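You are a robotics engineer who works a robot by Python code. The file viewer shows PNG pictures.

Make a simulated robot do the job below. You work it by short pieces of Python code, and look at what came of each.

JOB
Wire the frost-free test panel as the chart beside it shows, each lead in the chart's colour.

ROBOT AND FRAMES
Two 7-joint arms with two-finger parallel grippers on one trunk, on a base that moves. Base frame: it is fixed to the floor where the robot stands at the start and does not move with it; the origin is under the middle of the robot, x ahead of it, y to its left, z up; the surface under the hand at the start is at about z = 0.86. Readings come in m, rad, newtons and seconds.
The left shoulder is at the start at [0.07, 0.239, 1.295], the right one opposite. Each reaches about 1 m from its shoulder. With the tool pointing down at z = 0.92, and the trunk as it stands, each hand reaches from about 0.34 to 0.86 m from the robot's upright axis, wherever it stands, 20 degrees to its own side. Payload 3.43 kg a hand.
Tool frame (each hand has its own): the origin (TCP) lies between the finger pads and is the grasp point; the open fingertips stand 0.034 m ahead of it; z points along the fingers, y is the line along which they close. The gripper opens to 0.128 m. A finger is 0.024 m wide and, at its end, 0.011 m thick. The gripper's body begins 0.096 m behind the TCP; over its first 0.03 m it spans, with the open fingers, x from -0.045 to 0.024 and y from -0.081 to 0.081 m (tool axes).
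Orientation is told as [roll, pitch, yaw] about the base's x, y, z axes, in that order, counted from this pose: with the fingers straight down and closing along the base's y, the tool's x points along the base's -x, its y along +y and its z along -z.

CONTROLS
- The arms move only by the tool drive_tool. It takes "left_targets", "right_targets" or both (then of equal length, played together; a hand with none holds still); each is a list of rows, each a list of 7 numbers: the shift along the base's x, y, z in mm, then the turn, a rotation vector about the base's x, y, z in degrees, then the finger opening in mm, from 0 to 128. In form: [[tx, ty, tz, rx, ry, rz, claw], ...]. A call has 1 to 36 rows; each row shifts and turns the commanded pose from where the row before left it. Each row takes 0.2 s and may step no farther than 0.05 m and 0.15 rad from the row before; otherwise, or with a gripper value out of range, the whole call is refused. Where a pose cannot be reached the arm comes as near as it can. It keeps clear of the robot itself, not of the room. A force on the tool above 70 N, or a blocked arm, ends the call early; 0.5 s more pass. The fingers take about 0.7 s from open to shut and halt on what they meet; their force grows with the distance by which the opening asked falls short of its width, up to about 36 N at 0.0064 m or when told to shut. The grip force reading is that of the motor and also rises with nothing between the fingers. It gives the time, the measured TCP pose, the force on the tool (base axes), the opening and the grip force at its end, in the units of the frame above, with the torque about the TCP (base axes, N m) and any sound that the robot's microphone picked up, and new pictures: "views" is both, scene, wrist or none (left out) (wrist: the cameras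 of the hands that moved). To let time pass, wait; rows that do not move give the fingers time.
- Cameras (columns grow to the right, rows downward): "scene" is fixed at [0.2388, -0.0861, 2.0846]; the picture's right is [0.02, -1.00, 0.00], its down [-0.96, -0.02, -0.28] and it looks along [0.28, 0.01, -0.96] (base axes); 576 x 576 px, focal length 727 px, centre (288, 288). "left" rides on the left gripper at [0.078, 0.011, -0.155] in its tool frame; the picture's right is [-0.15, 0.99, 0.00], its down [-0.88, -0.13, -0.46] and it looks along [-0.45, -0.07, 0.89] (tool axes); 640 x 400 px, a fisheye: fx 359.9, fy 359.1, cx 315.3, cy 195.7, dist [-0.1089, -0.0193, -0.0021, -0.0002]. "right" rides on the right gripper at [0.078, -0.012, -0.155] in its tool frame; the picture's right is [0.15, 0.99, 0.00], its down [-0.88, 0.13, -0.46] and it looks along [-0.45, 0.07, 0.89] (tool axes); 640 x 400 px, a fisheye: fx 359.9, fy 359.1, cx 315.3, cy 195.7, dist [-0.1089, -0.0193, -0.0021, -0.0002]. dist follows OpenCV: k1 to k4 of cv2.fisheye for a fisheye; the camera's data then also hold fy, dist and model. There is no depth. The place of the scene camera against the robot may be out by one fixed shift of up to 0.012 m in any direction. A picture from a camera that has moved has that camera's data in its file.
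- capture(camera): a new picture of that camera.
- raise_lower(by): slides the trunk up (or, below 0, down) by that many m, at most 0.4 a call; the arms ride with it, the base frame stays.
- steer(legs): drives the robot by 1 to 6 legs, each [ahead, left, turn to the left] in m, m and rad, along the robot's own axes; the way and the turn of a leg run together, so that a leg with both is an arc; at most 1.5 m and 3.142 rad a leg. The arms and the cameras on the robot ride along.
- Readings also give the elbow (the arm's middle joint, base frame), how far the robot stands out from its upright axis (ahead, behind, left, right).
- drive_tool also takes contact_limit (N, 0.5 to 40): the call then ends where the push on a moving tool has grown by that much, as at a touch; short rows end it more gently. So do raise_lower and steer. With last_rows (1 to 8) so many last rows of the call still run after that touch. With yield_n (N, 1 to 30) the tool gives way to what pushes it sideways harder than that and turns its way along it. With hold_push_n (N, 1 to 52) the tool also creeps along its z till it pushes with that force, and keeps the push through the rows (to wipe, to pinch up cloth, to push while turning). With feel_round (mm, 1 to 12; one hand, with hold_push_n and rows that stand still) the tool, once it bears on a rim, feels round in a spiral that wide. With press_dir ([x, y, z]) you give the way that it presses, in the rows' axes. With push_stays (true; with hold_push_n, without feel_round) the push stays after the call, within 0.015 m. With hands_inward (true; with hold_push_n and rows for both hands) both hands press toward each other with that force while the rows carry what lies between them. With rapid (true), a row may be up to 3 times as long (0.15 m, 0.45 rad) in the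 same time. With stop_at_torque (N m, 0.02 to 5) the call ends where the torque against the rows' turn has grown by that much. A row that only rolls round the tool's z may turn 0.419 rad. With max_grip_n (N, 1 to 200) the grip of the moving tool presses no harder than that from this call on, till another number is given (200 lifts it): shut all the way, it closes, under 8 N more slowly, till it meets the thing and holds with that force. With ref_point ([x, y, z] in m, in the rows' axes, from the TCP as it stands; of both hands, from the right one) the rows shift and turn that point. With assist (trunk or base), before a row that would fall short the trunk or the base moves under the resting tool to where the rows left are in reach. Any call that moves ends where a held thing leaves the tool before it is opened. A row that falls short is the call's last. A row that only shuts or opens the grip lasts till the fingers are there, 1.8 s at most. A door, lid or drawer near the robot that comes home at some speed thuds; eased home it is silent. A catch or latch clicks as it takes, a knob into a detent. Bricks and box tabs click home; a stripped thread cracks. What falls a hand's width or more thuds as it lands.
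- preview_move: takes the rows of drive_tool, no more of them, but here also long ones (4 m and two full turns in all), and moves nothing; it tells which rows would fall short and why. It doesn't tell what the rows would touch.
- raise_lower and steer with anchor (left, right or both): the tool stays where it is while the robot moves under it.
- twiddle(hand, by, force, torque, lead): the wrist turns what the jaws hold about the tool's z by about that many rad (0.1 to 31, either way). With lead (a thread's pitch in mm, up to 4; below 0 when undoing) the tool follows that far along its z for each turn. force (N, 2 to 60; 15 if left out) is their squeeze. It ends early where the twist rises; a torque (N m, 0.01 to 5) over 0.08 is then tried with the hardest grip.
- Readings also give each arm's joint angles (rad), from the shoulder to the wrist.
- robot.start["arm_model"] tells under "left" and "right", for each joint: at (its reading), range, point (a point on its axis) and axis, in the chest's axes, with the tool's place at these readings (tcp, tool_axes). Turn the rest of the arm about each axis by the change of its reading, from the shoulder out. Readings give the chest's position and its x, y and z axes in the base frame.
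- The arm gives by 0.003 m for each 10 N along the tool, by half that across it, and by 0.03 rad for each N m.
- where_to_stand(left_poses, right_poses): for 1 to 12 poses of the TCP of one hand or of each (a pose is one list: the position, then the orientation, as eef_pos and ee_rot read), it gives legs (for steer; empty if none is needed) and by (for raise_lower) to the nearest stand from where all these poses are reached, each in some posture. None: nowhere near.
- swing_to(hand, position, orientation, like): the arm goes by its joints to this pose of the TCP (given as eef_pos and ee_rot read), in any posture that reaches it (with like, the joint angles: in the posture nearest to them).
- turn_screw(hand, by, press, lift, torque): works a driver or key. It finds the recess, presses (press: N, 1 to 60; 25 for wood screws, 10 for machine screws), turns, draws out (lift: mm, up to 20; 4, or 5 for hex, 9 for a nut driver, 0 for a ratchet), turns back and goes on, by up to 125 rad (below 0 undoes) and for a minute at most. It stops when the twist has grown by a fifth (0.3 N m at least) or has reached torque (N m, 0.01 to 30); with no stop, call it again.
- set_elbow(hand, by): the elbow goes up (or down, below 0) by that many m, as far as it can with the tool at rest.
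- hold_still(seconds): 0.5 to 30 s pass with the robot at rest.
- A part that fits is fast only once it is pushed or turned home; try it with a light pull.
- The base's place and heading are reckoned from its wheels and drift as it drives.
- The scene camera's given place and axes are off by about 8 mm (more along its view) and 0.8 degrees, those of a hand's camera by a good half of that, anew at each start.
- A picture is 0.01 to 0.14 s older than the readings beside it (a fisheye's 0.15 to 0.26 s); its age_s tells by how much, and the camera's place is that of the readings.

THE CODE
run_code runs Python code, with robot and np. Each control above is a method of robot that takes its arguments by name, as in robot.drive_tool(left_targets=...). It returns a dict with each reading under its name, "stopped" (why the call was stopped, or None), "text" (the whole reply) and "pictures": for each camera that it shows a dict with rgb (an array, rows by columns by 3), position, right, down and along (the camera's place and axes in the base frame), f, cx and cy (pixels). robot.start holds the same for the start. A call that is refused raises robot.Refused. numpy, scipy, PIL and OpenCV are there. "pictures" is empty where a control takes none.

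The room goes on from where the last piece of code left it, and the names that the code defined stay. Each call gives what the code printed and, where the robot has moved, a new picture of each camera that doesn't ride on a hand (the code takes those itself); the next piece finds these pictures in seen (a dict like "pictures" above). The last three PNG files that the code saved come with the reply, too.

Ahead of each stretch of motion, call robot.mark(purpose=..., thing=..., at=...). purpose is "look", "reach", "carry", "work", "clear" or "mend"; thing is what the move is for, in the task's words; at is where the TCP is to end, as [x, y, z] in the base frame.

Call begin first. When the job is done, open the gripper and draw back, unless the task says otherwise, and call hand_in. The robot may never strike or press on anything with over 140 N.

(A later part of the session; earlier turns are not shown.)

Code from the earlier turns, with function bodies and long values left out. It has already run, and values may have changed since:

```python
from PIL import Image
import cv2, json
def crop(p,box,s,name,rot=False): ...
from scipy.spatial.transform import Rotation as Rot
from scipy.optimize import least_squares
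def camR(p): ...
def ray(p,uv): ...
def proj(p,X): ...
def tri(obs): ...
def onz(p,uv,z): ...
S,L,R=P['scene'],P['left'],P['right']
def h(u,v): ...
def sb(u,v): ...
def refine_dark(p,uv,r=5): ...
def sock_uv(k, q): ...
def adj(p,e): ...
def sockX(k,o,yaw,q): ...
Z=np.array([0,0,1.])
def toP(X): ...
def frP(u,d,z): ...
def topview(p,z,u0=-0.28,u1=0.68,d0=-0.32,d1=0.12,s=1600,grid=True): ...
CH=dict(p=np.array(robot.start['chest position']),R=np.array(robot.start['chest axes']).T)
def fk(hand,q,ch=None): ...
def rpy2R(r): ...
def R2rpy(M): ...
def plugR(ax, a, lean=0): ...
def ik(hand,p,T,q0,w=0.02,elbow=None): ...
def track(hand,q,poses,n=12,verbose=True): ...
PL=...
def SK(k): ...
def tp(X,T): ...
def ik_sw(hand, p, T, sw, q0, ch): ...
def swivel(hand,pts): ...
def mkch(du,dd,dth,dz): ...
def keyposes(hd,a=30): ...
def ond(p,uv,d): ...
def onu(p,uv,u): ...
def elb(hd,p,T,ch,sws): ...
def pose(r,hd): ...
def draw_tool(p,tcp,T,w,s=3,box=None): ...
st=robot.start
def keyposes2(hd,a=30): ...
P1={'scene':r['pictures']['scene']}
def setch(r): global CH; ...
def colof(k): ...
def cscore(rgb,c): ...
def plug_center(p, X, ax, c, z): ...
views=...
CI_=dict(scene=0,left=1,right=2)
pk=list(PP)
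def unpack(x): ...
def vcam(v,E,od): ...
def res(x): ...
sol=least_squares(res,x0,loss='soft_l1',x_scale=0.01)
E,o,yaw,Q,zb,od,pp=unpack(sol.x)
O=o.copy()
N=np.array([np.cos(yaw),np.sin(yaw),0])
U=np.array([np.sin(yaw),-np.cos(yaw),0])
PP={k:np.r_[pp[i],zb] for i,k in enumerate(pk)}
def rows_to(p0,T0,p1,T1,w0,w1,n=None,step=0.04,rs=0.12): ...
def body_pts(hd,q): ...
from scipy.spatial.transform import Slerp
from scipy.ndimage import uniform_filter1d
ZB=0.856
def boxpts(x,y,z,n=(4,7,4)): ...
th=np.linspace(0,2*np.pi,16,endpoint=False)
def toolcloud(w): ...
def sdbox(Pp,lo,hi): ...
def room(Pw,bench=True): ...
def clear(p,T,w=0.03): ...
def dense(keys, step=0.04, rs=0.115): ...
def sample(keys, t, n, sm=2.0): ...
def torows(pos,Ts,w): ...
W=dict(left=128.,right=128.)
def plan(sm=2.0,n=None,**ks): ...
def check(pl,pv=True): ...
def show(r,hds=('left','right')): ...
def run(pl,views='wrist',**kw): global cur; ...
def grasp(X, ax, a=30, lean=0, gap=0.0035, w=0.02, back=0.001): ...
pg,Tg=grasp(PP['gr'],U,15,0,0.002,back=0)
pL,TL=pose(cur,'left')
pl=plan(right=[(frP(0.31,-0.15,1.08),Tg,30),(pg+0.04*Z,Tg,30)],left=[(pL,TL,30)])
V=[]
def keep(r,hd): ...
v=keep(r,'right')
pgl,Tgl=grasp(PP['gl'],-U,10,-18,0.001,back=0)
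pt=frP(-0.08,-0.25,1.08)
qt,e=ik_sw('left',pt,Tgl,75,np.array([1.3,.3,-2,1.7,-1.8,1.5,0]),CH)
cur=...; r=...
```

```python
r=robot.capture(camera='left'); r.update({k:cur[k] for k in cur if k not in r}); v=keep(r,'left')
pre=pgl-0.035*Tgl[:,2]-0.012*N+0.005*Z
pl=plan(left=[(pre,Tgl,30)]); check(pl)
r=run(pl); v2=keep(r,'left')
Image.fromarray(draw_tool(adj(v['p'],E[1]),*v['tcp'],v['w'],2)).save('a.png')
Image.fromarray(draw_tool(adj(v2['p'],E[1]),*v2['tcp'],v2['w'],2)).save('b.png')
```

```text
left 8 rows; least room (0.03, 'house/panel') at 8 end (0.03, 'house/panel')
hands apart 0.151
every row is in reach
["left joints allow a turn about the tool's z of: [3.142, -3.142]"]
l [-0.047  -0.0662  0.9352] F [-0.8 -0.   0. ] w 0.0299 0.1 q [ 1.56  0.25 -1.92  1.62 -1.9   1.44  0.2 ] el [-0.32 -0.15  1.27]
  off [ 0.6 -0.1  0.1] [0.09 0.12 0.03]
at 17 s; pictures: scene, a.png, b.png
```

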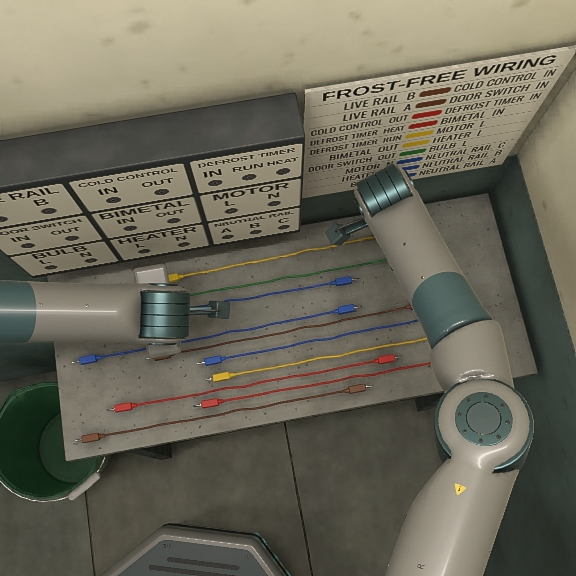

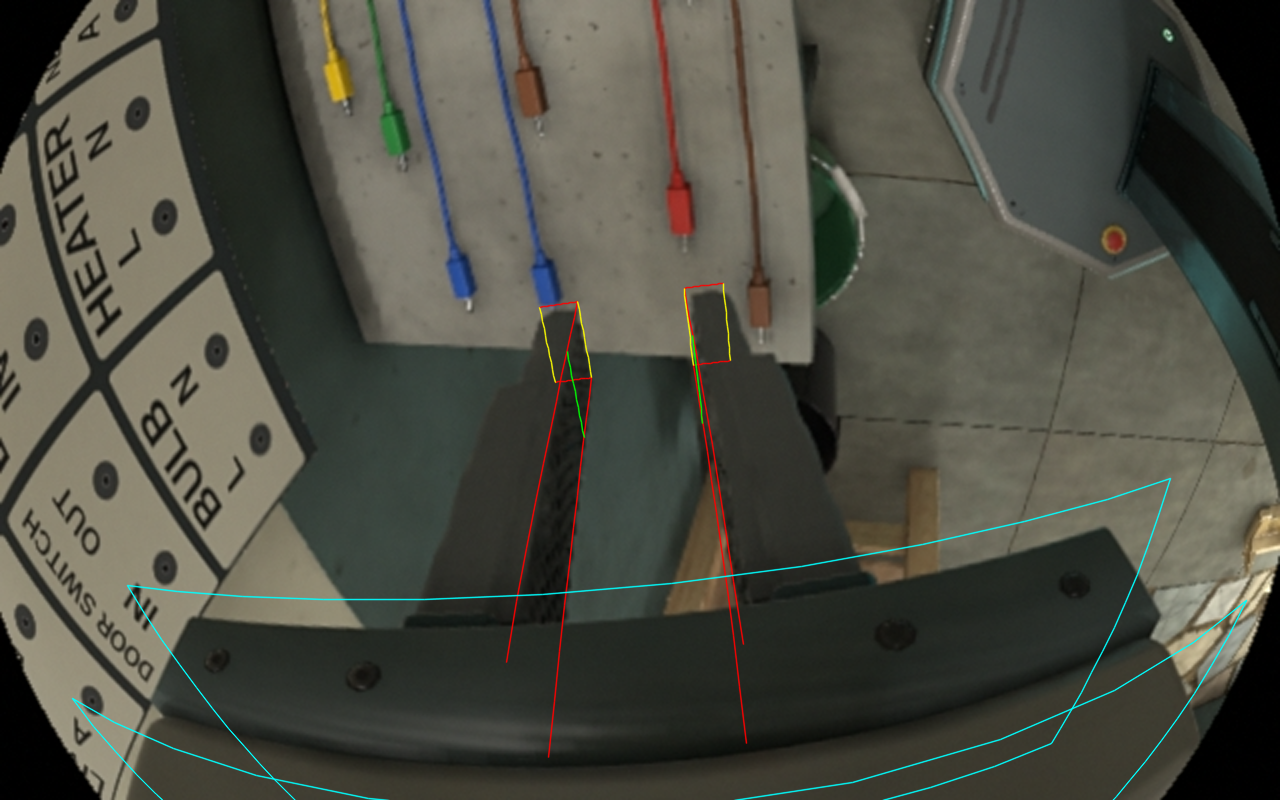

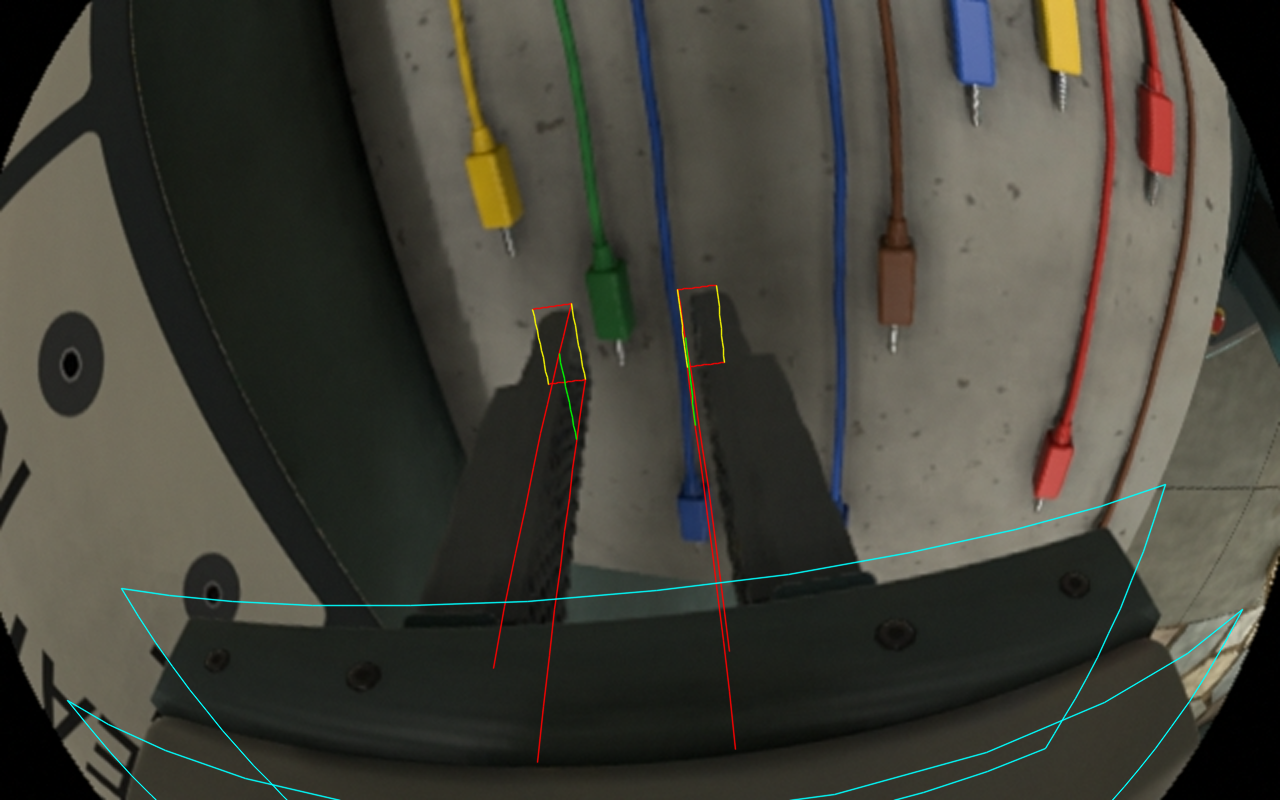

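```python
for v in V:
    p,T=v['tcp']; print(v['cam'],T.T@(v['p']['position']-p),np.degrees(Rot.from_matrix(T.T@camR(v['p'])).as_rotvec()))
for hd,p_ in(('left',L),('right',R)):
    p,T=pose(st,hd); print(hd,T.T@(p_['position']-p),np.degrees(Rot.from_matrix(T.T@camR(p_)).as_rotvec()))
def rect(p,c,e1,e2,h1,h2,s):
    aa,bb=np.meshgrid(np.arange(-h1,h1,1/s)+0.5/s,np.arange(-h2,h2,1/s)+0.5/s); Wp=c+aa[...,None]*e1+bb[...,None]*e2
    uv=proj(p,Wp).astype(np.float32); return cv2.remap(p['rgb'],uv[...,0],uv[...,1],cv2.INTER_CUBIC),Wp
ims=[]
for vi,k in((0,'gr'),(0,'br2r'),(2,'gl'),(2,'br2l'),(2,'y2l'),(1,'r2l')):
    v=V[vi]; im,_=rect(adj(v['p'],E[CI_[v['cam']]]),PP[k]+0.006*Z,U,-N,0.035,0.015,10000)
    im=np.clip(im*1.5,0,255).astype(np.uint8); im[150,:]=255; im[:,350]=255; im[145:155,::50]=255; ims.append(im)
Image.fromarray(np.vstack([np.hstack(ims[i:i+2]) for i in(0,2,4)])).save('a.png')
ims=[]
for vi,k in((2,'HL'),(2,'UN'),(1,'HL'),(1,'UN'),(1,'DO'),(1,'UL')):
    v=V[vi]; im,_=rect(adj(v['p'],E[1]),SK(k),U,-Z,0.015,0.015,12000); im=np.clip(im*1.8,0,255).astype(np.uint8); im[180,::4]=255; im[::4,180]=255; ims.append(im)
Image.fromarray(np.vstack([np.hstack(ims[i:i+3]) for i in(0,3)])).save('b.png')
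```

```text
right [ 0.0769 -0.0107 -0.154 ] [-22.4114 -19.2651  79.8674]
left [ 0.0781  0.0123 -0.1566] [-19.932  -23.388   96.3475]
left [ 0.0784  0.0139 -0.1557] [-20.0677 -23.3859  96.337 ]
left [ 0.0789  0.011  -0.1548] [-20.2632 -23.2643  96.4776]
right [ 0.0766 -0.0111 -0.1545] [-22.3829 -19.3728  79.7604]
at 17 s; pictures: a.png, b.png
```

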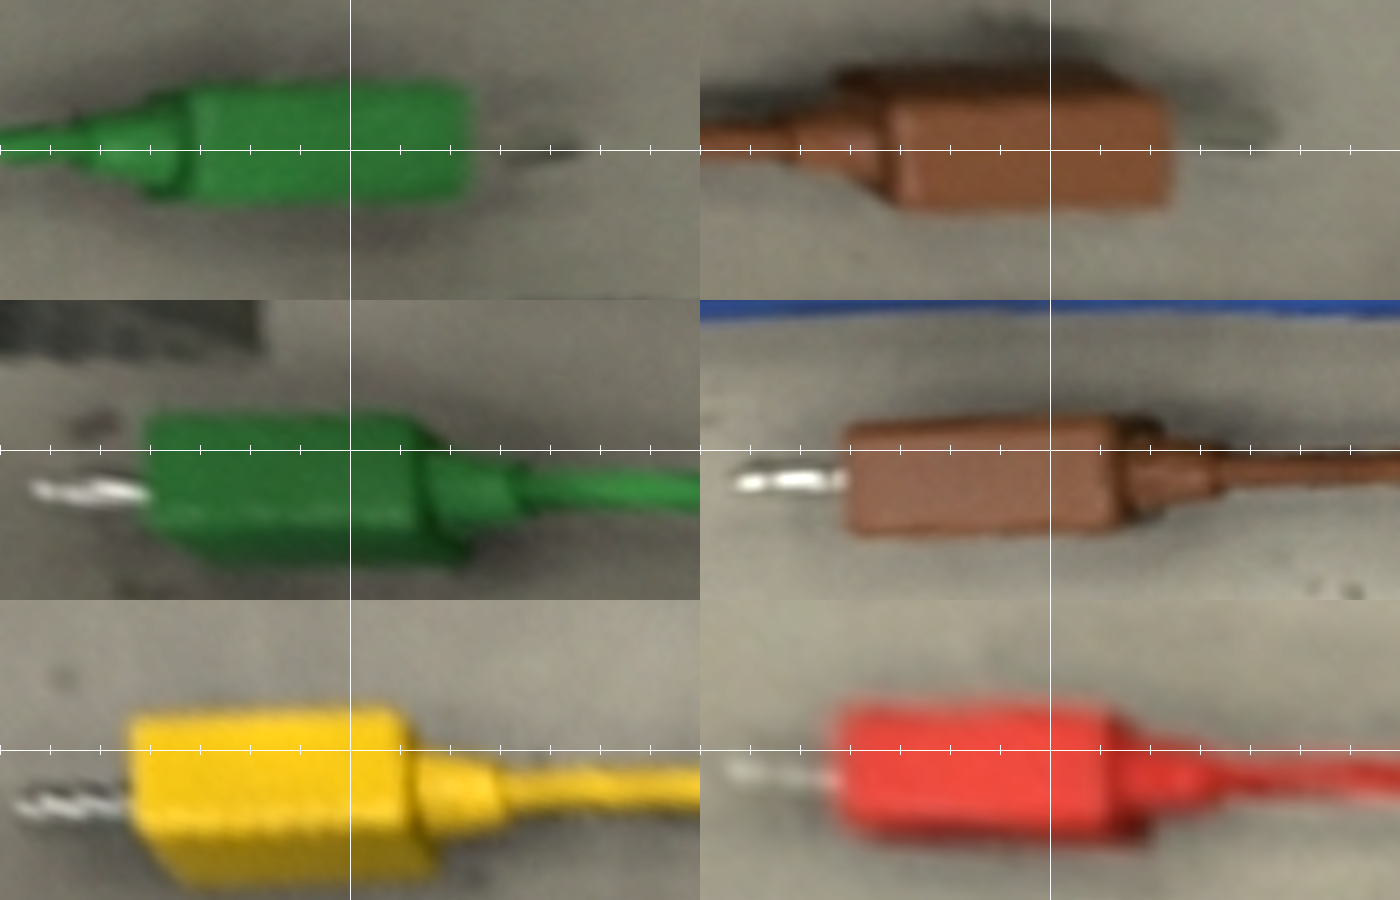

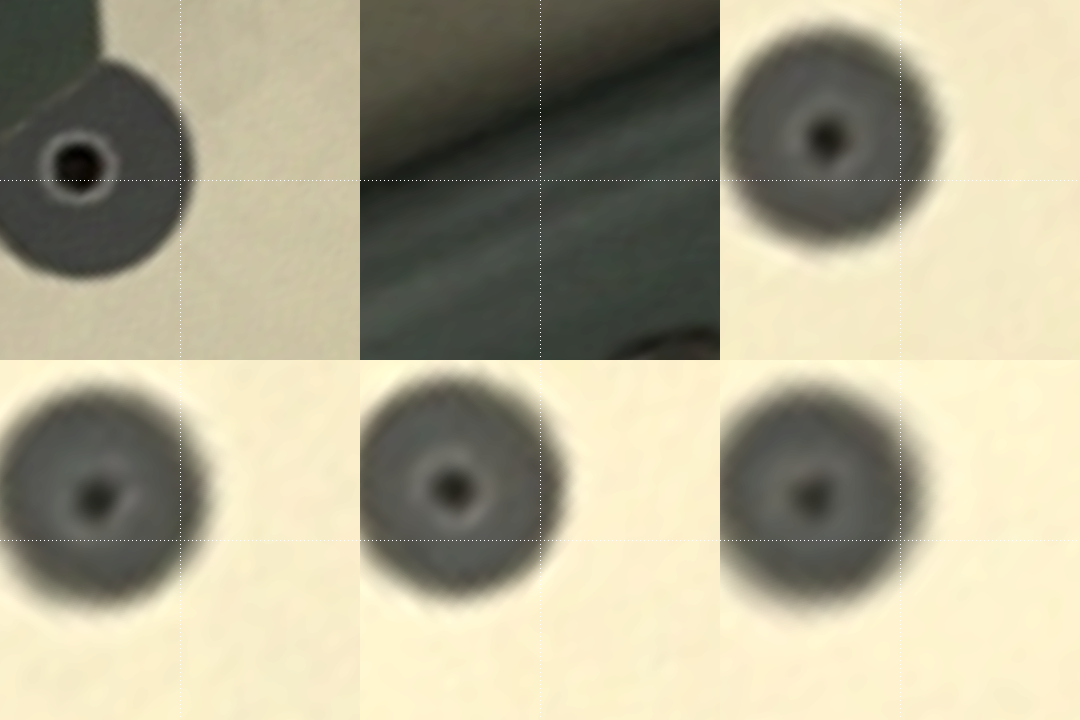

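```python
from scipy.spatial import ConvexHull
from scipy.ndimage import map_coordinates, gaussian_filter
PLN,PW=0.028,0.012
def boxcorners(c,A,L_=None,W_=None):
    L_=L_ or PLN; W_=W_ or PW
    return np.array([[x,y,z] for x in(-L_/2,L_/2) for y in(-W_/2,W_/2) for z in(-W_/2,W_/2)])@A.T+c
def axmat(ax):
    ax=np.array(ax,float);ax/=np.linalg.norm(ax); y=np.cross(Z,ax);y/=np.linalg.norm(y); return np.array([ax,y,np.cross(ax,y)]).T
def chroma(rgb,c):
    f=rgb.astype(float); r_,g_,b_=f[...,0],f[...,1],f[...,2]
    return {'y':(r_+g_)/2-b_*1.12,'g':g_-(r_+b_)/2*1.04,'b':b_-r_*0.92,'r':r_-(g_+b_)/2*1.06,'br':r_-(g_+b_)/2*1.06}[c]
def edges(p,ch,c,A,rng):
    uv=proj(p,boxcorners(c,A)); hu=ConvexHull(uv).vertices; out=[]
    boot=proj(p,c-A[:,0]*np.linspace(0.014,0.03,9)[:,None]); px=np.linalg.norm(proj(p,c+A[:,1]*0.001)-proj(p,c))
    for i,j in zip(hu,np.roll(hu,-1)):
        a,b=uv[i],uv[j]; l=np.linalg.norm(b-a); t=(b-a)/l; n=np.array([t[1],-t[0]])
        for s in np.arange(1.2*px,l-1.2*px,1.0):
            m=a+t*s
            if np.linalg.norm(boot-m,axis=1).min()<5.2*px: continue
            o=np.arange(-rng,rng+.01,0.2); pts=m+o[:,None]*n
            if pts.min()<1 or pts[:,0].max()>ch.shape[1]-2 or pts[:,1].max()>ch.shape[0]-2: continue
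            v=map_coordinates(ch,[pts[:,1],pts[:,0]],order=1); g=-np.gradient(v); k=np.argmax(g)
            if g[k]*5<2.5 or k in(0,len(o)-1): continue
            w=np.clip(g-0.5*g[k],0,None)*(abs(o-o[k])<2); out.append((i,j,m+n*(w@o/w.sum())))
    return out
def eres(p,ed,c,A,L_=None,W_=None):
    uv=proj(p,boxcorners(c,A,L_,W_)); I=[e[0] for e in ed];J=[e[1] for e in ed];M=np.array([e[2] for e in ed])
    t=uv[J]-uv[I];t/=np.linalg.norm(t,axis=1)[:,None]; return (M-uv[I])[:,0]*t[:,1]-(M-uv[I])[:,1]*t[:,0]
def fit_flat(p,X,ax,col,size=False,coarse=True):
    ch=gaussian_filter(chroma(p['rgb'],col),0.5); c=np.array(X,float); A=axmat(ax)
    if coarse:
        im,Wp=rect(p,c,A[:,0],A[:,1],0.032,0.016,3000); sc=chroma(im,col); ker=cv2.blur(sc,(84,36))
        sub=ker[48-24:48+24,96-36:96+36]; i,j=np.unravel_index(sub.argmax(),sub.shape); c=Wp[24+i,60+j]
    px=np.linalg.norm(proj(p,c+A[:,1]*0.001)-proj(p,c))
    for rng in(max(2.5,2.5*px),max(2.2,1.4*px),2.2):
        ed=edges(p,ch,c,A,rng)
        if len(ed)<12: return None
        def f(x): return np.r_[eres(p,ed,c+[x[0]/1000,x[1]/1000,0],Rot.from_rotvec(Z*x[2]/50).as_matrix()@A,*((PLN+x[3]/1000,PW+x[4]/1000) if size else ())),0.1*x]
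        s=least_squares(f,np.zeros(5),loss='soft_l1',f_scale=0.4); x=s.x; c=c+[x[0]/1000,x[1]/1000,0]; A=Rot.from_rotvec(Z*x[2]/50).as_matrix()@A
    return dict(c=c,ax=A[:,0],n=len(ed),rms=np.sqrt(np.mean(s.fun**2)),size=(PLN*1000+x[3],PW*1000+x[4]),uv=proj(p,c))
def fit_sock(p,X,lim=0.012):
    s=6000; im,Wp=rect(p,X,U,-Z,0.024,0.024,s); g=cv2.GaussianBlur(im.astype(float).mean(2),(0,0),1)
    rr=int(0.009*s); yy,xx=np.mgrid[-rr-14:rr+15,-rr-14:rr+15]; d=np.hypot(xx,yy); ker=np.where(d<rr-3,-1/(d<rr-3).sum(),0)+np.where((d>rr+3)&(d<rr+14),1/((d>rr+3)&(d<rr+14)).sum(),0)
    sc=cv2.filter2D(g,-1,ker); n=len(g)//2; m=int(lim*s); sub=sc[n-m:n+m,n-m:n+m]; i,j=np.unravel_index(sub.argmax(),sub.shape); c=np.array([n-m+j,n-m+i],float)
    pts=[]; o=np.arange(rr-14,rr+14,0.5)
    for t in np.linspace(0,2*np.pi,72,endpoint=False):
        dv=np.array([np.cos(t),np.sin(t)]); q_=c+o[:,None]*dv; v=map_coordinates(g,[q_[:,1],q_[:,0]],order=1,mode='nearest'); pts.append((v[:5].mean(),v[-5:].mean(),v,dv))
    lo=np.median([x[0] for x in pts]); hi=np.percentile([x[1] for x in pts],75); ep=[]
    if hi<lo*1.35: return None
    for a,b,v,dv in pts:
        if b<hi-0.3*(hi-lo) or abs(a-lo)>0.3*(hi-lo): continue
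        mid=(a+b)/2; k=np.where((v[:-1]<mid)&(v[1:]>=mid))[0]
        if len(k)==1: k=k[0]; ep.append(c+dv*(o[k]+0.5*(mid-v[k])/(v[k+1]-v[k])))
    if len(ep)<30: return None
    ep=np.array(ep); so=least_squares(lambda x:np.r_[np.linalg.norm(ep-x[:2],axis=1)-x[2],0.5*(x[2]-rr)],[*c,rr],loss='soft_l1')
    Xc=X+U*((so.x[0]+.5)/s-0.024)-Z*((so.x[1]+.5)/s-0.024)
    return dict(X=Xc,uv=proj(p,Xc),r=so.x[2]/s,n=len(ep),rms=np.sqrt(np.mean(so.fun**2))/s*1000)
AX={}
for k in PL:
    a=PP[k+'r']-PP[k+'l'];a/=np.linalg.norm(a); AX[k+'r']=a;AX[k+'l']=-a
for vi,ks in((0,['gr','br2r','b1r','y1r','r1r','r2r']),(1,['y2l','gl','b3l','br2l','r2l','br1l']),(2,['y2l','gl','br2l','r2l','r1l'])):
    v=V[vi]; c=adj(v['p'],E[CI_[v['cam']]])
    for k in ks:
        f=fit_flat(c,PP[k],AX[k],colof(k),size=True)
        if f: v['plug'][k]=f['uv']; print(vi,k,np.round((toP(f['c'])-toP(PP[k]))*1000,1),f['n'],round(f['rms'],2),np.round(f['size'],1))
for vi,ks in((1,['HN','HL','UN','UL','BI','DO','DI','LB']),(2,['HN','HL'])):
    v=V[vi]; c=adj(v['p'],E[1])
    for k in ks:
        f=fit_sock(c,SK(k))
        if f: v['sock'][k]=f['uv']; print(vi,k,np.round((toP(f['X'])-toP(SK(k)))*1000,1),f['n'],round(f['rms'],2),round(f['r']*1000,2))
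```

```text
0 gr [-1.3  0.8  0. ] 87 0.17 [26.8 11.5]
0 br2r [ 0.6 -1.8  0. ] 29 0.36 [27.6 10.8]
0 b1r [ 0.8 -2.1  0. ] 50 0.15 [27.  10.7]
0 y1r [ 1.4 -2.6  0. ] 65 0.12 [26.7 10.7]
0 r1r [ 0.6 -3.5  0. ] 69 0.15 [26.9 10.7]
0 r2r [-2.3 -2.9  0. ] 85 0.13 [27.2 10.8]
1 y2l [-8.3  3.   0. ] 53 0.12 [27.4 10.4]
1 gl [-7.8  2.5  0. ] 54 0.14 [26.7 10.5]
1 b3l [-9.1  2.2  0. ] 52 0.12 [26.6 10.4]
1 br2l [-8.   1.1  0. ] 48 0.45 [26.5 10.4]
1 r2l [-8.4 -0.6  0. ] 58 0.15 [26.7 10.2]
1 br1l [-8.5 -1.2  0. ] 57 0.14 [26.7 10.3]
2 y2l [-8.4 -1.7  0. ] 71 0.12 [26.9 11. ]
2 gl [-7.9 -1.7  0. ] 91 0.11 [26.7 11. ]
2 br2l [-9.3 -3.   0. ] 80 0.21 [25.7 11.7]
2 r2l [-9.1 -4.3  0. ] 41 0.21 [27.7 10.8]
2 r1l [-7.2 -4.   0. ] 98 0.17 [26.9 10.9]
1 HN [-5.5 -0.   3.5] 72 0.08 9.01
1 HL [-5.9  0.   3.5] 72 0.07 9.04
1 UN [-6.8  0.   3.6] 72 0.1 9.08
1 UL [-7.3  0.   3.7] 72 0.07 8.96
1 BI [-6.  -0.   4.2] 72 0.1 9.16
1 DO [-7.1 -0.   4.4] 72 0.09 9.17
1 DI [-7.7 -0.   4.5] 72 0.11 9.14
1 LB [-7.4  0.   5.5] 72 0.15 9.04
2 HN [-6.8 -0.   1. ] 72 0.04 9.32
2 HL [-8.1 -0.   1. ] 52 0.05 9.29
at 17 s; pictures: none, as the robot has not moved
```

```python
def zoom(p,box,s,gain=2.2):
    im=p['rgb'][box[1]:box[3],box[0]:box[2]].astype(float); im=np.clip(255*(im/255*gain)**0.8,0,255).astype(np.uint8)
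    im=cv2.resize(im,None,fx=s,fy=s,interpolation=cv2.INTER_CUBIC)
    for x in range((box[0]+9)//10*10,box[2],10):
        X=int((x-box[0]+.5)*s); cv2.line(im,(X,0),(X,8),(255,255,0),1); cv2.putText(im,str(x),(X-12,20),0,0.4,(255,255,0),1)
    for y in range((box[1]+9)//10*10,box[3],10):
        Y=int((y-box[1]+.5)*s); cv2.line(im,(0,Y),(8,Y),(255,255,0),1); cv2.putText(im,str(y),(10,Y+4),0,0.4,(255,255,0),1)
    return im
a=np.hstack([zoom(P1['left'],(150,155,230,225),8),zoom(P1['left'],(420,125,500,195),8)]); b=zoom(V[2]['p'],(235,135,395,205),8)
Image.fromarray(np.vstack([a,b])).save('a.png')
a=np.hstack([zoom(R,(145,120,225,190),8),zoom(P1['right'],(405,152,485,222),8)]); b=zoom(V[0]['p'],(235,130,395,200),8)
Image.fromarray(np.vstack([a,b])).save('b.png')
```

```text
at 17 s; pictures: a.png, b.png
```

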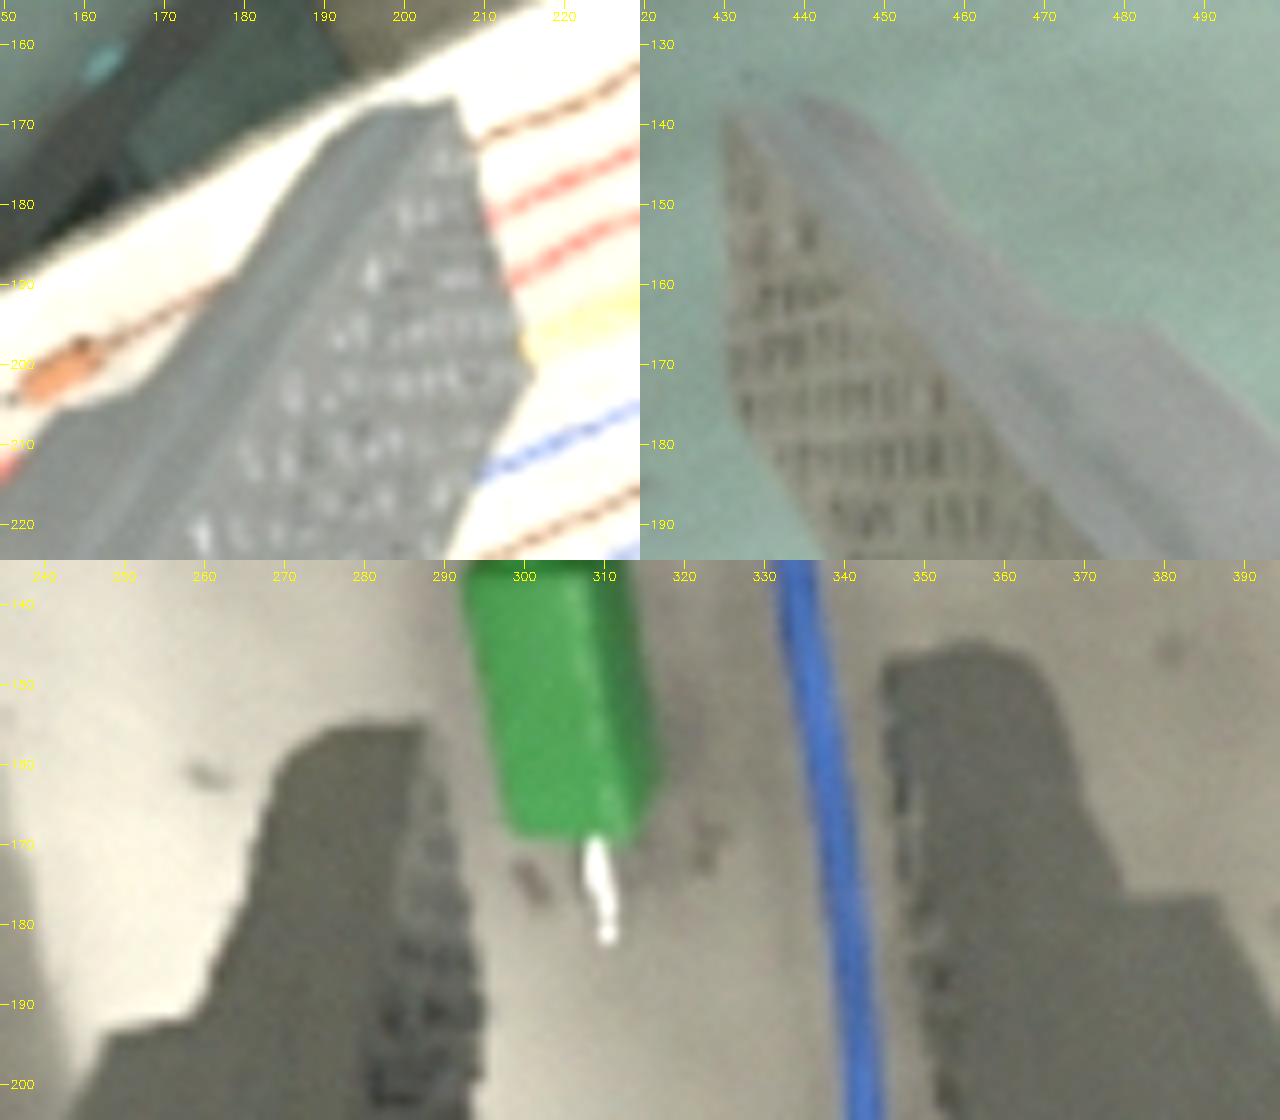

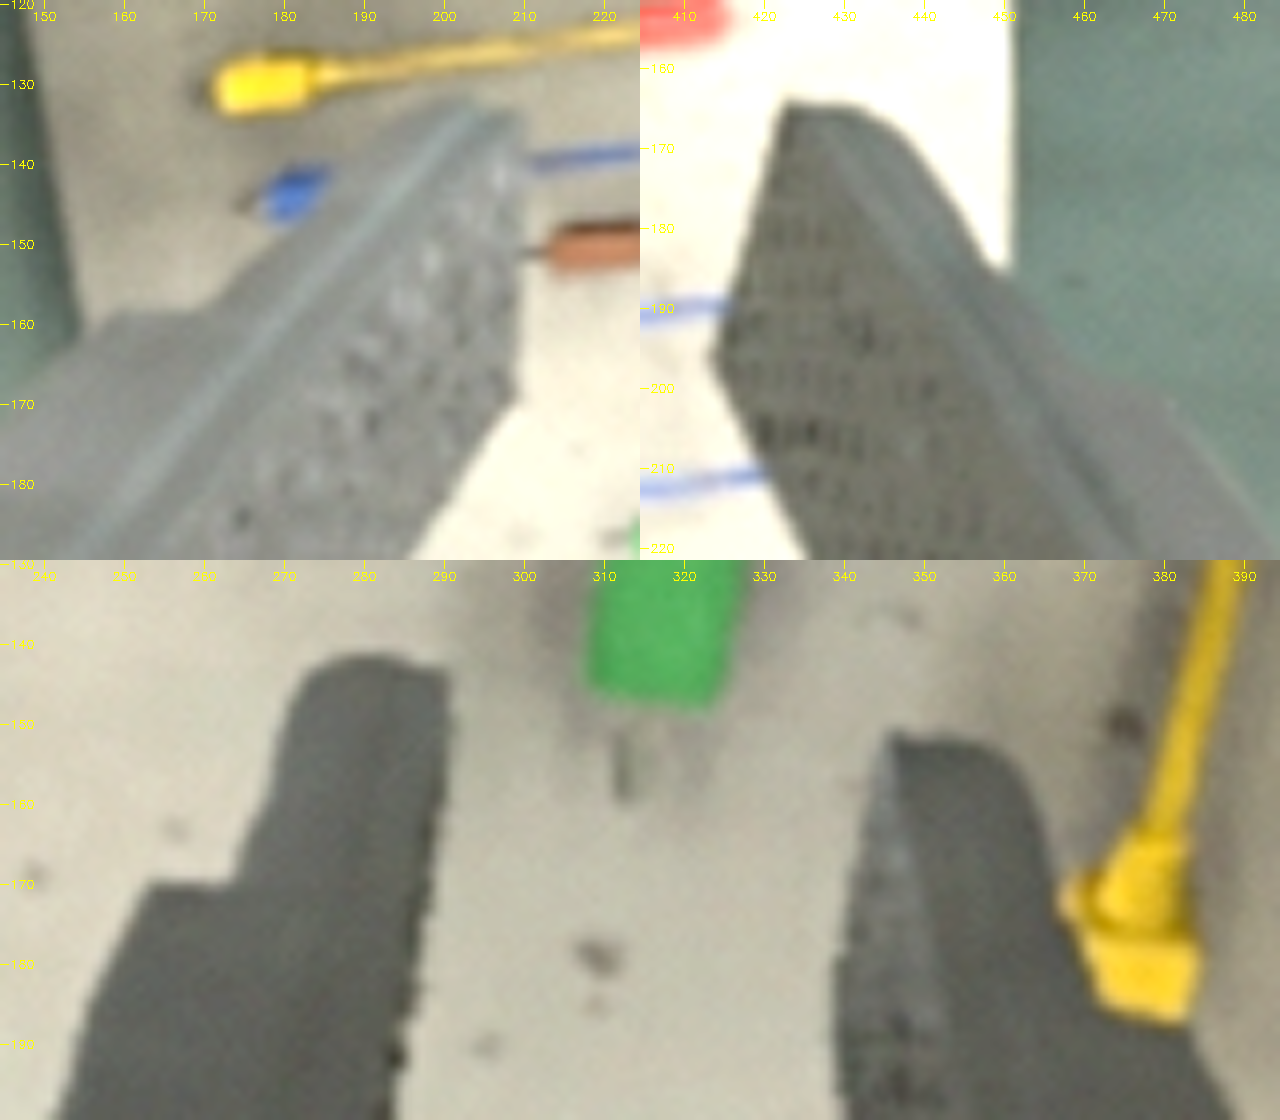

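```python
PAIRS={'left':[(pose(st,'left'),L)],'right':[(pose(st,'right'),R)]}
for v in V: PAIRS[v['cam']].append((v['tcp'],v['p']))
def nominal():
    global NOM
    NOM={}
    for hd,pr in PAIRS.items():
        t=np.array([T.T@(p_['position']-p) for (p,T),p_ in pr]); stated=np.array([.078,.011 if hd=='left' else -.012,-.155])
        t=(t.sum(0)+stated*8)/(len(t)+8)
        NOM[hd]=(t,Rot.from_matrix([T.T@camR(p_) for (p,T),p_ in pr]).mean().as_matrix())
nominal()
def toolcam(hd,e):
    p=dict(L if hd=='left' else R); p['position']=NOM[hd][0]; p['right'],p['down'],p['along']=NOM[hd][1].T; return adj(p,e)
FO={'left':[(.128,-1,1,(206.6,166.8)),(.128,-1,-1,(216.5,201.5)),(.128,1,1,(429.8,138.0)),(.128,1,-1,(430.4,173.9)),(.0299,-1,1,(287.8,154.8)),(.0299,1,1,(344.8,147.0))],
    'right':[(.1278,-1,1,(209.9,133.5)),(.1278,-1,-1,(209.4,169.8)),(.1278,1,1,(422.8,164.0)),(.1278,1,-1,(413.5,196.3)),(.0303,-1,1,(290.6,143.3)),(.0303,1,1,(345.5,150.8))]}
SC={'left':[refine_dark(L,h(*s),8) and h(*s) for s in[(217,660),(363,677),(895,634),(1074,585)]],'right':[h(*s) for s in[(236,539),(409,580),(889,626),(1026,621)]]}
PLN,PW=0.027,0.011
allv=views+V
def refit(v):
    c=vc(v)
    for k in list(v['plug']):
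        f=fit_flat(c,PP[k],AX[k],colof(k),coarse=True)
        if f: v['plug'][k]=f['uv']
def unpack(x): 
    n=len(pk)*2
    return x[:18].reshape(3,6),x[18:21],x[21],x[22:26],x[26],x[27:30],x[30:37],x[37:37+n].reshape(-1,2),x[37+n:].reshape(-1,6)
def vcam(v,E,od,dv=None):
    c=adj(v['p'],E[CI_[v['cam']]])
    if dv is not None and v['cam']!='scene':
        Rz=Rot.from_rotvec(dv[3:]).as_matrix(); c['position']=c['position']+dv[:3]
        for k in('right','down','along'): c[k]=Rz@c[k]
    if v['stand']==0:
        Rz=Rot.from_euler('z',od[2]).as_matrix(); c['position']=Rz@c['position']+[od[0],od[1],0]
        for k in('right','down','along'): c[k]=Rz@c[k]
    return c
def res(x,det=False):
    E,o,yaw,q,zb,od,fg,pp,dv=unpack(x); r=[]; D={}
    for i,v in enumerate(allv):
        c=vcam(v,E,od,dv[i]); n0=len(r)
        if v['sock']: r+=list(((proj(c,[sockX(k,o,yaw,q) for k in v['sock']])-np.array(list(v['sock'].values())))/0.35).ravel())
        if v['plug']: r+=list(((proj(c,[[*pp[pk.index(k)],zb] for k in v['plug']])-np.array(list(v['plug'].values())))/0.5).ravel())
        D[i]=np.sqrt(np.mean(np.square(r[n0:]))) if len(r)>n0 else 0
    for hd in FO:
        c=toolcam(hd,E[CI_[hd]]); n0=len(r)
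        r+=list(((proj(c,[[sx*fg[0],sy*(w/2+fg[1]),fg[2]] for w,sy,sx,_ in FO[hd]])-np.array([f[3] for f in FO[hd]]))/0.5).ravel())
        r+=list(((proj(c,[[fg[3],y,fg[4]] for y in(-fg[5],-fg[6],fg[6],fg[5])])-np.array(SC[hd]))/0.7).ravel()); D[hd]=np.round(r[n0:],1)
    r+=list(E[0]/[.008,.008,.012,.01,.01,.01])+list(E[1]/[.004,.004,.004,.007,.007,.007])+list(E[2]/[.004,.004,.004,.007,.007,.007])+[(zb-0.866)/0.006]+list(od/[.005,.005,.005])
    r+=[(fg[0]-.011)/.002,fg[1]/.002,(fg[2]-.0335)/.001,(fg[3]-.022)/.003,(fg[4]+.1)/.01]+list((dv/[.001,.001,.001,.0015,.0015,.0015]).ravel())
    return D if det else np.array(r)
fg=np.array([.011,0.001,.0335,.022,-.102,.055,.03])
def solve():
    global E,O,yaw,Q,zb,od,fg,DV,N,U,PP,sol
    x0=np.r_[E.ravel(),O,yaw,Q,zb,od,fg,np.array([PP[k][:2] for k in pk]).ravel(),np.zeros(6*len(allv))]
    sol=least_squares(res,x0,loss='soft_l1',f_scale=2,x_scale=0.01); E,O,yaw,Q,zb,od,fg,pp,DV=unpack(sol.x)
    N=np.array([np.cos(yaw),np.sin(yaw),0]);U=np.array([np.sin(yaw),-np.cos(yaw),0]); PP={k:np.r_[pp[i],zb] for i,k in enumerate(pk)}
    print('E',E,'\nO',O,np.degrees(yaw),Q,'zb',zb,'od',od,'fg',fg); print(np.round(DV*1000,1)); print(res(sol.x,True))
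solve()
```

```text
E [[ 0.0011  0.004   0.0198 -0.0096  0.0036  0.0064]
 [-0.0019 -0.0019  0.001  -0.0034  0.0006 -0.0081]
 [-0.      0.0014 -0.0096 -0.0027  0.0007 -0.0011]] 
O [0.5873 0.1025 1.0266] 11.12955837834596 [0.1402 0.1005 0.0301 0.043 ] zb 0.866182187074978 od [-0.0005 -0.001  -0.0006] fg [ 0.0116  0.0011  0.0335  0.0231 -0.1058  0.0536  0.0294]
[[-0.  -0.  -0.  -0.  -0.   0. ]
 [-0.1 -0.4  0.2 -2.  -0.2  0.6]
 [ 0.   0.4 -0.   0.4  1.  -0.7]
 [ 0.1  0.7  0.7  0.8 -1.   0.2]
 [-0.4  0.8  0.3  0.3 -0.2  2.3]
 [-1.1  0.3 -0.3  0.3  0.5 -0.4]
 [ 1.  -0.6 -1.9 -0.5  2.1 -0.6]
 [ 0.3 -1.2  0.8 -0.5 -1.   0.5]]
{0: np.float64(0.37441856575680355), 1: np.float64(0.41969679095949813), 2: np.float64(0.46619152264990305), 3: np.float64(0.22372347413329907), 4: np.float64(0.4167450329899762), 5: np.float64(0.3469583663044584), 6: np.float64(0.4287151136599787), 7: np.float64(0.48450793180832036), 'left': array([-0.1, -0.1, -0.6, -0.6, -0.4, -0. , -0.2,  1.5,  0.1, -0.8,  1. , -0. ,  0.2,  0.9,  0.2, -0. , -0.1,  0.1, -0.4, -0.5]), 'right': array([ 1.1,  0.6, -0.9, -1.5, -0.6, -0.2, -0.8,  1.1,  0.2,  0.1,  0.6,  0.8, -0.4,  0.2, -0. , -0.1,  0.3, -0.2,  0.2, -0.3])}
at 17 s; pictures: none, as the robot has not moved
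```

```python
ZB=0.8605; PH=0.0057
def campose(r,hd):
    p=r['pictures'].get(hd)
    if p is None: return None
    T=camR(p)@NOM[hd][1].T; return p['position']-T@NOM[hd][0],T
def meanpose(a,b,k=0.5): return a[0]+k*(b[0]-a[0]),Rot.from_rotvec(k*Rot.from_matrix(b[1]@a[1].T).as_rotvec()).as_matrix()@a[1]
EST={};VAR={}
def update(r,hd,pred=None):
    m=pose(r,hd); v=0.8**2; c=campose(r,hd)
    if c is not None: m=meanpose(m,c); v/=2; PAIRS[hd].append((pose(r,hd),r['pictures'][hd]))
    if pred is None or np.linalg.norm(pred[0]-m[0])>0.004: EST[hd]=m;VAR[hd]=v
    else:
        pv=VAR[hd]+0.4**2; k=pv/(pv+v); EST[hd]=meanpose(pred,m,k); VAR[hd]=pv*(1-k)
def estcam(hd,p):
    c=toolcam(hd,E[CI_[hd]]); t,T=EST[hd]; c['rgb']=p['rgb']; c['position']=T@c['position']+t
    for k in('right','down','along'): c[k]=T@c[k]
    return c
def plan(sm=2.0,n=None,**ks):
    keys={hd:[(*EST[hd],W[hd])]+list(k) for hd,k in ks.items()}
    ts={hd:dense(k) for hd,k in keys.items()}
    n=n or int(np.ceil(max(t[-1] for t in ts.values())+sm))
    return {hd:sample(keys[hd],ts[hd],n,sm) for hd in keys}
PIC={}
def show(r,hds=('left','right')):
    if r['stopped']: print('STOPPED',r['stopped'])
    extra=[l for l in r['text'].split('\n') if not l.startswith(('left_','right_','time_s','trunk travel','robot x','stands out','chest','left joints allow','right joints allow'))]
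    if extra: print(extra)
    for hd in hds:
        print(hd[0],np.round(toP(EST[hd][0]),4),'F',np.round([np.dot(r[hd+'_force'],a) for a in(U,N,Z)],1),'w',r[hd+'_width'],r[hd+'_grasp_force'],'q',np.round(r[hd+'_joint angles'],2),'el',np.round(toP(r[hd+'_elbow']),2))
def run(pl,views='wrist',**kw):
    global cur
    rows={hd+'_targets':torows(*v) for hd,v in pl.items()}
    if views!='none': kw['views']=views
    r=robot.drive_tool(**rows,**kw); cur=r; setch(r)
    for hd in pl:
        W[hd]=float(pl[hd][2][-1]); pred=(pl[hd][0][-1],pl[hd][1][-1])
        update(r,hd,None if (r['stopped'] or 'hold_push_n' in kw) else pred)
        if hd in r['pictures']: PIC[hd]=estcam(hd,r['pictures'][hd])
    show(r,list(pl))
    for hd in pl: print('  off',np.round((pose(r,hd)[0]-pl[hd][0][-1])*1000,1),np.round(np.degrees(Rot.from_matrix(pose(r,hd)[1]@pl[hd][1][-1].T).as_rotvec()),2))
    return r
for hd,vi in(('right',0),('left',2)):
    c=vcam(V[vi],E,od,DV[5+vi]); tc=toolcam(hd,E[CI_[hd]]); T=camR(c)@camR(tc).T
    EST[hd]=meanpose((c['position']-T@tc['position'],T),V[vi]['tcp'],0.3); VAR[hd]=0.3; PIC[hd]=estcam(hd,V[vi]['p'])
def grasp(X,ax,a=30,lean=0,gap=0.0035,w=0.020,back=0.001):
    T=plugR(ax,a,lean); ax=np.array(ax)/np.linalg.norm(ax); up=np.cross(ax,T[:,1])
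    low=min((T@np.array([x,y,0]))[2] for x in(-.0115,.0115) for y in(-w/2-.010,w/2+.010))
    X=np.array([X[0],X[1],ZB+PH]); c=X-back*ax; c=c+up*((ZB+gap-low-c[2])/up[2])
    return c-0.034*T[:,2],T
def locate(hd,k):
    f=fit_flat(PIC[hd],np.r_[PP[k][:2],ZB+PH],AX[k],colof(k))
    print(k,'moved',np.round((toP(f['c'])-toP(PP[k]))*1000,1),'turn %.1f'%np.degrees(np.cross(AX[k],f['ax'])[2]),f['n'],round(f['rms'],2)); return f
fr=locate('right','gr'); fl=locate('left','gl')
pg,Tg=grasp(fr['c'],AX['gr'],15,0,0.0,back=0)
robot.mark(purpose='reach',thing='green lead, right plug',at=list(map(float,pg)))
pl=plan(right=[(pg+0.012*Z,Tg,24),(pg-0.003*Z,Tg,22,3)],sm=1,n=6); check(pl,False)
r=run(pl,contact_limit=3); print(toP(pg))
Image.fromarray(draw_tool(PIC['right'],*EST['right'],r['right_width'],3,(200,80,440,260))).save('a.png')
```

```text
gr moved [-0.4  0.1  0. ] turn 0.0 86 0.26
gl moved [0.5 0.6 0. ] turn -0.3 87 0.44
right 6 rows; least room (0.0164, 'cam/panel') at 3 end (0.0164, 'cam/panel')
hands apart 0.149
STOPPED stopped in row 6 (right hand): the force on the tool changed by as much as was asked; the commanded pose now lies on the row's line, as far along as the tool got
["stopped in row 6 (right hand): the force on the tool changed by as much as was asked; the commanded pose now lies on the row's line, as far along as the tool got"]
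r [ 0.3713 -0.0314  0.8963] F [0.2 0.2 0.8] w 0.0232 0.1 q [ 1.43  0.38 -1.83  0.84 -1.73  1.3  -1.33] el [ 0.33 -0.36  1.23]
  off [-0.  -1.4  2.9] [ 0.17 -0.02  0.  ]
[ 0.3702 -0.0317  0.8963]
at 19 s; pictures: scene, a.png
```

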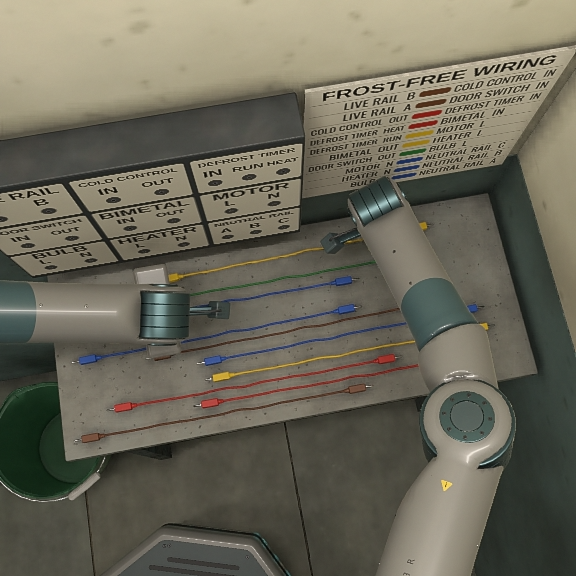

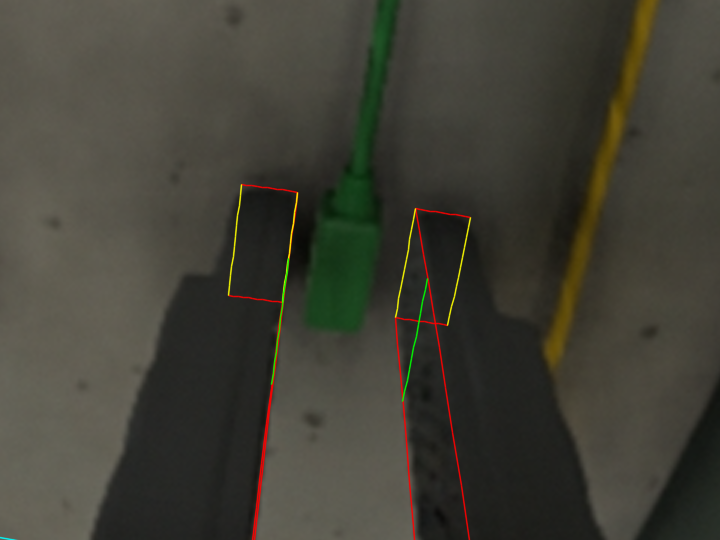

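```python
im,_=rect(PIC['left'],np.r_[fl['c'][:2],ZB+0.002],U,-N,0.035,0.035,8000); ch=chroma(im,'b')[:,200:360].mean(1); print('blue cable at',(np.argmax(ch)/8-35),'mm')
pgl,Tgl=grasp(fl['c']+0.0007*N,AX['gl'],8,-18,0.0,w=0.018,back=0)
pr_,Tr_=EST['right']
robot.mark(purpose='reach',thing='green lead, both plugs',at=list(map(float,pgl)))
pl=plan(left=[(pgl+0.014*Z-0.0025*N,Tgl,19)],right=[(pr_+0.001*Z,Tr_,12),(pr_+0.001*Z,Tr_,0)],n=5,sm=1); check(pl,False)
r=run(pl)
a=draw_tool(PIC['left'],*EST['left'],r['left_width'],4,(240,100,400,240)); b=draw_tool(PIC['right'],*EST['right'],r['right_width'],4,(240,100,400,240))
Image.fromarray(np.clip(np.hstack([a,b])*1.6,0,255).astype(np.uint8)).save('a.png')
fl=locate('left','gl')
```

```text
blue cable at 20.75 mm
left 5 rows; least room (0.0087, 'house/panel') at 5 end (0.0087, 'house/panel')
right 5 rows; least room (0.0179, 'cam/panel') at 0 end (0.0179, 'cam/panel')
hands apart 0.153
l [-0.0533 -0.0443  0.9136] F [ 0.4 -0.4  0.2] w 0.0195 0.0 q [ 1.52  0.28 -1.93  1.58 -1.94  1.37  0.16] el [-0.34 -0.14  1.26]
r [ 0.3718 -0.0317  0.8976] F [-0.1  0.2 -0.3] w 0.0109 33.2 q [ 1.43  0.38 -1.83  0.84 -1.73  1.31 -1.33] el [ 0.33 -0.36  1.23]
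  off [ 1.5 -0.7 -1.1] [0.17 0.1  0.17]
  off [-1.3 -0.2  0.1] [0.   0.08 0.11]
gl moved [-2.  -1.5  0. ] turn -0.2 77 0.63
at 22 s; pictures: scene, a.png
```

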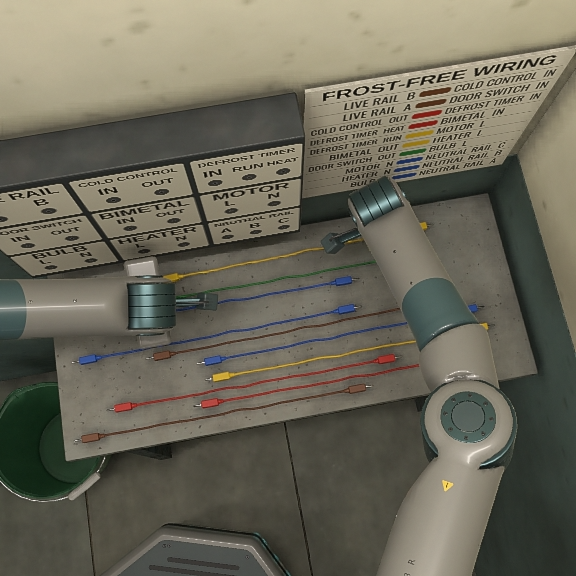

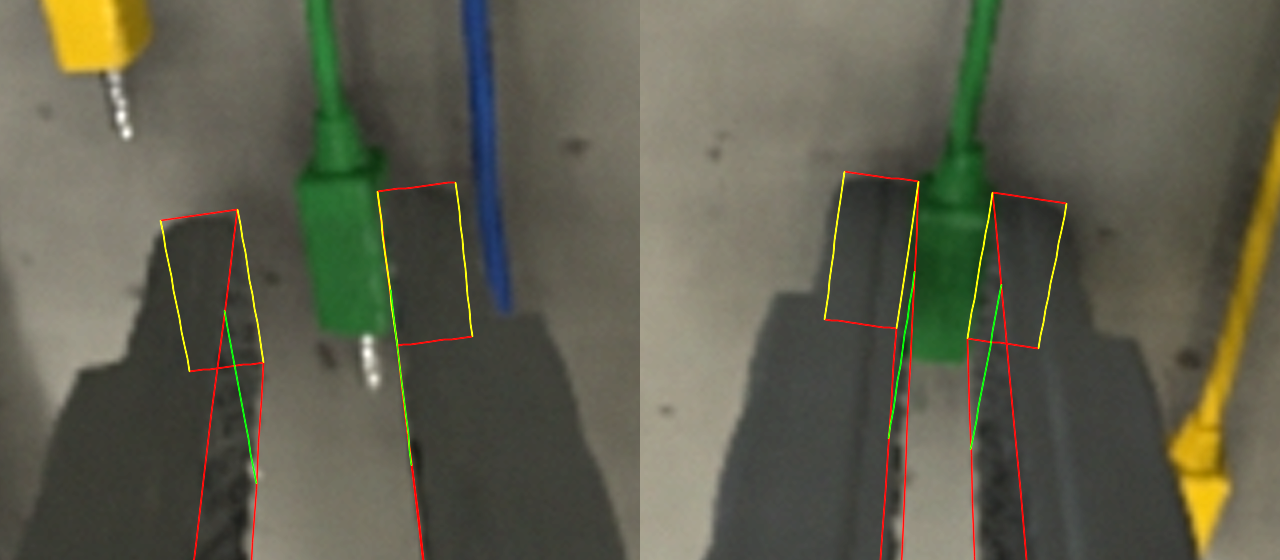

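```python
ds=[locate('left',k)['c']-PP[k] for k in('y2l','br2l')]
X=PP['gl']+(np.mean(ds,0)+(fl['c']-PP['gl']))/2; X[2]=ZB+PH; print(toP(X)-toP(PP['gl']))
pgl,Tgl=grasp(X+0.0005*N,AX['gl'],8,-18,0.0,w=0.019,back=0)
pl=plan(left=[(pgl+0.007*Z-0.0005*N,Tgl,19.),(pgl-0.003*Z,Tgl,19.,2)],sm=1,n=6); check(pl,False)
r=run(pl,contact_limit=3); print(toP(pgl))
a=draw_tool(PIC['left'],*EST['left'],r['left_width'],5,(240,100,400,240))
Image.fromarray(np.clip(a*1.6,0,255).astype(np.uint8)).save('a.png')
```

```text
y2l moved [-2.  -1.3  0. ] turn -0.0 106 0.37
br2l moved [-1.2 -2.6  0. ] turn 1.4 100 0.67
[-0.0018 -0.0017  0.    ]
left 6 rows; least room (0.0079, 'house/panel') at 0 end (0.0087, 'house/panel')
hands apart 0.161
STOPPED stopped in row 6 (left hand): the force on the tool changed by as much as was asked; the commanded pose now lies on the row's line, as far along as the tool got
["stopped in row 6 (left hand): the force on the tool changed by as much as was asked; the commanded pose now lies on the row's line, as far along as the tool got"]
l [-0.0568 -0.0453  0.904 ] F [ 1.3 -0.6  1.4] w 0.0195 0.0 q [ 1.51  0.29 -1.94  1.58 -1.96  1.36  0.16] el [-0.34 -0.14  1.26]
  off [0.4 0.5 8.2] [0.08 0.2  0.13]
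[-0.056  -0.045   0.9001]
at 23 s; pictures: scene, a.png
```

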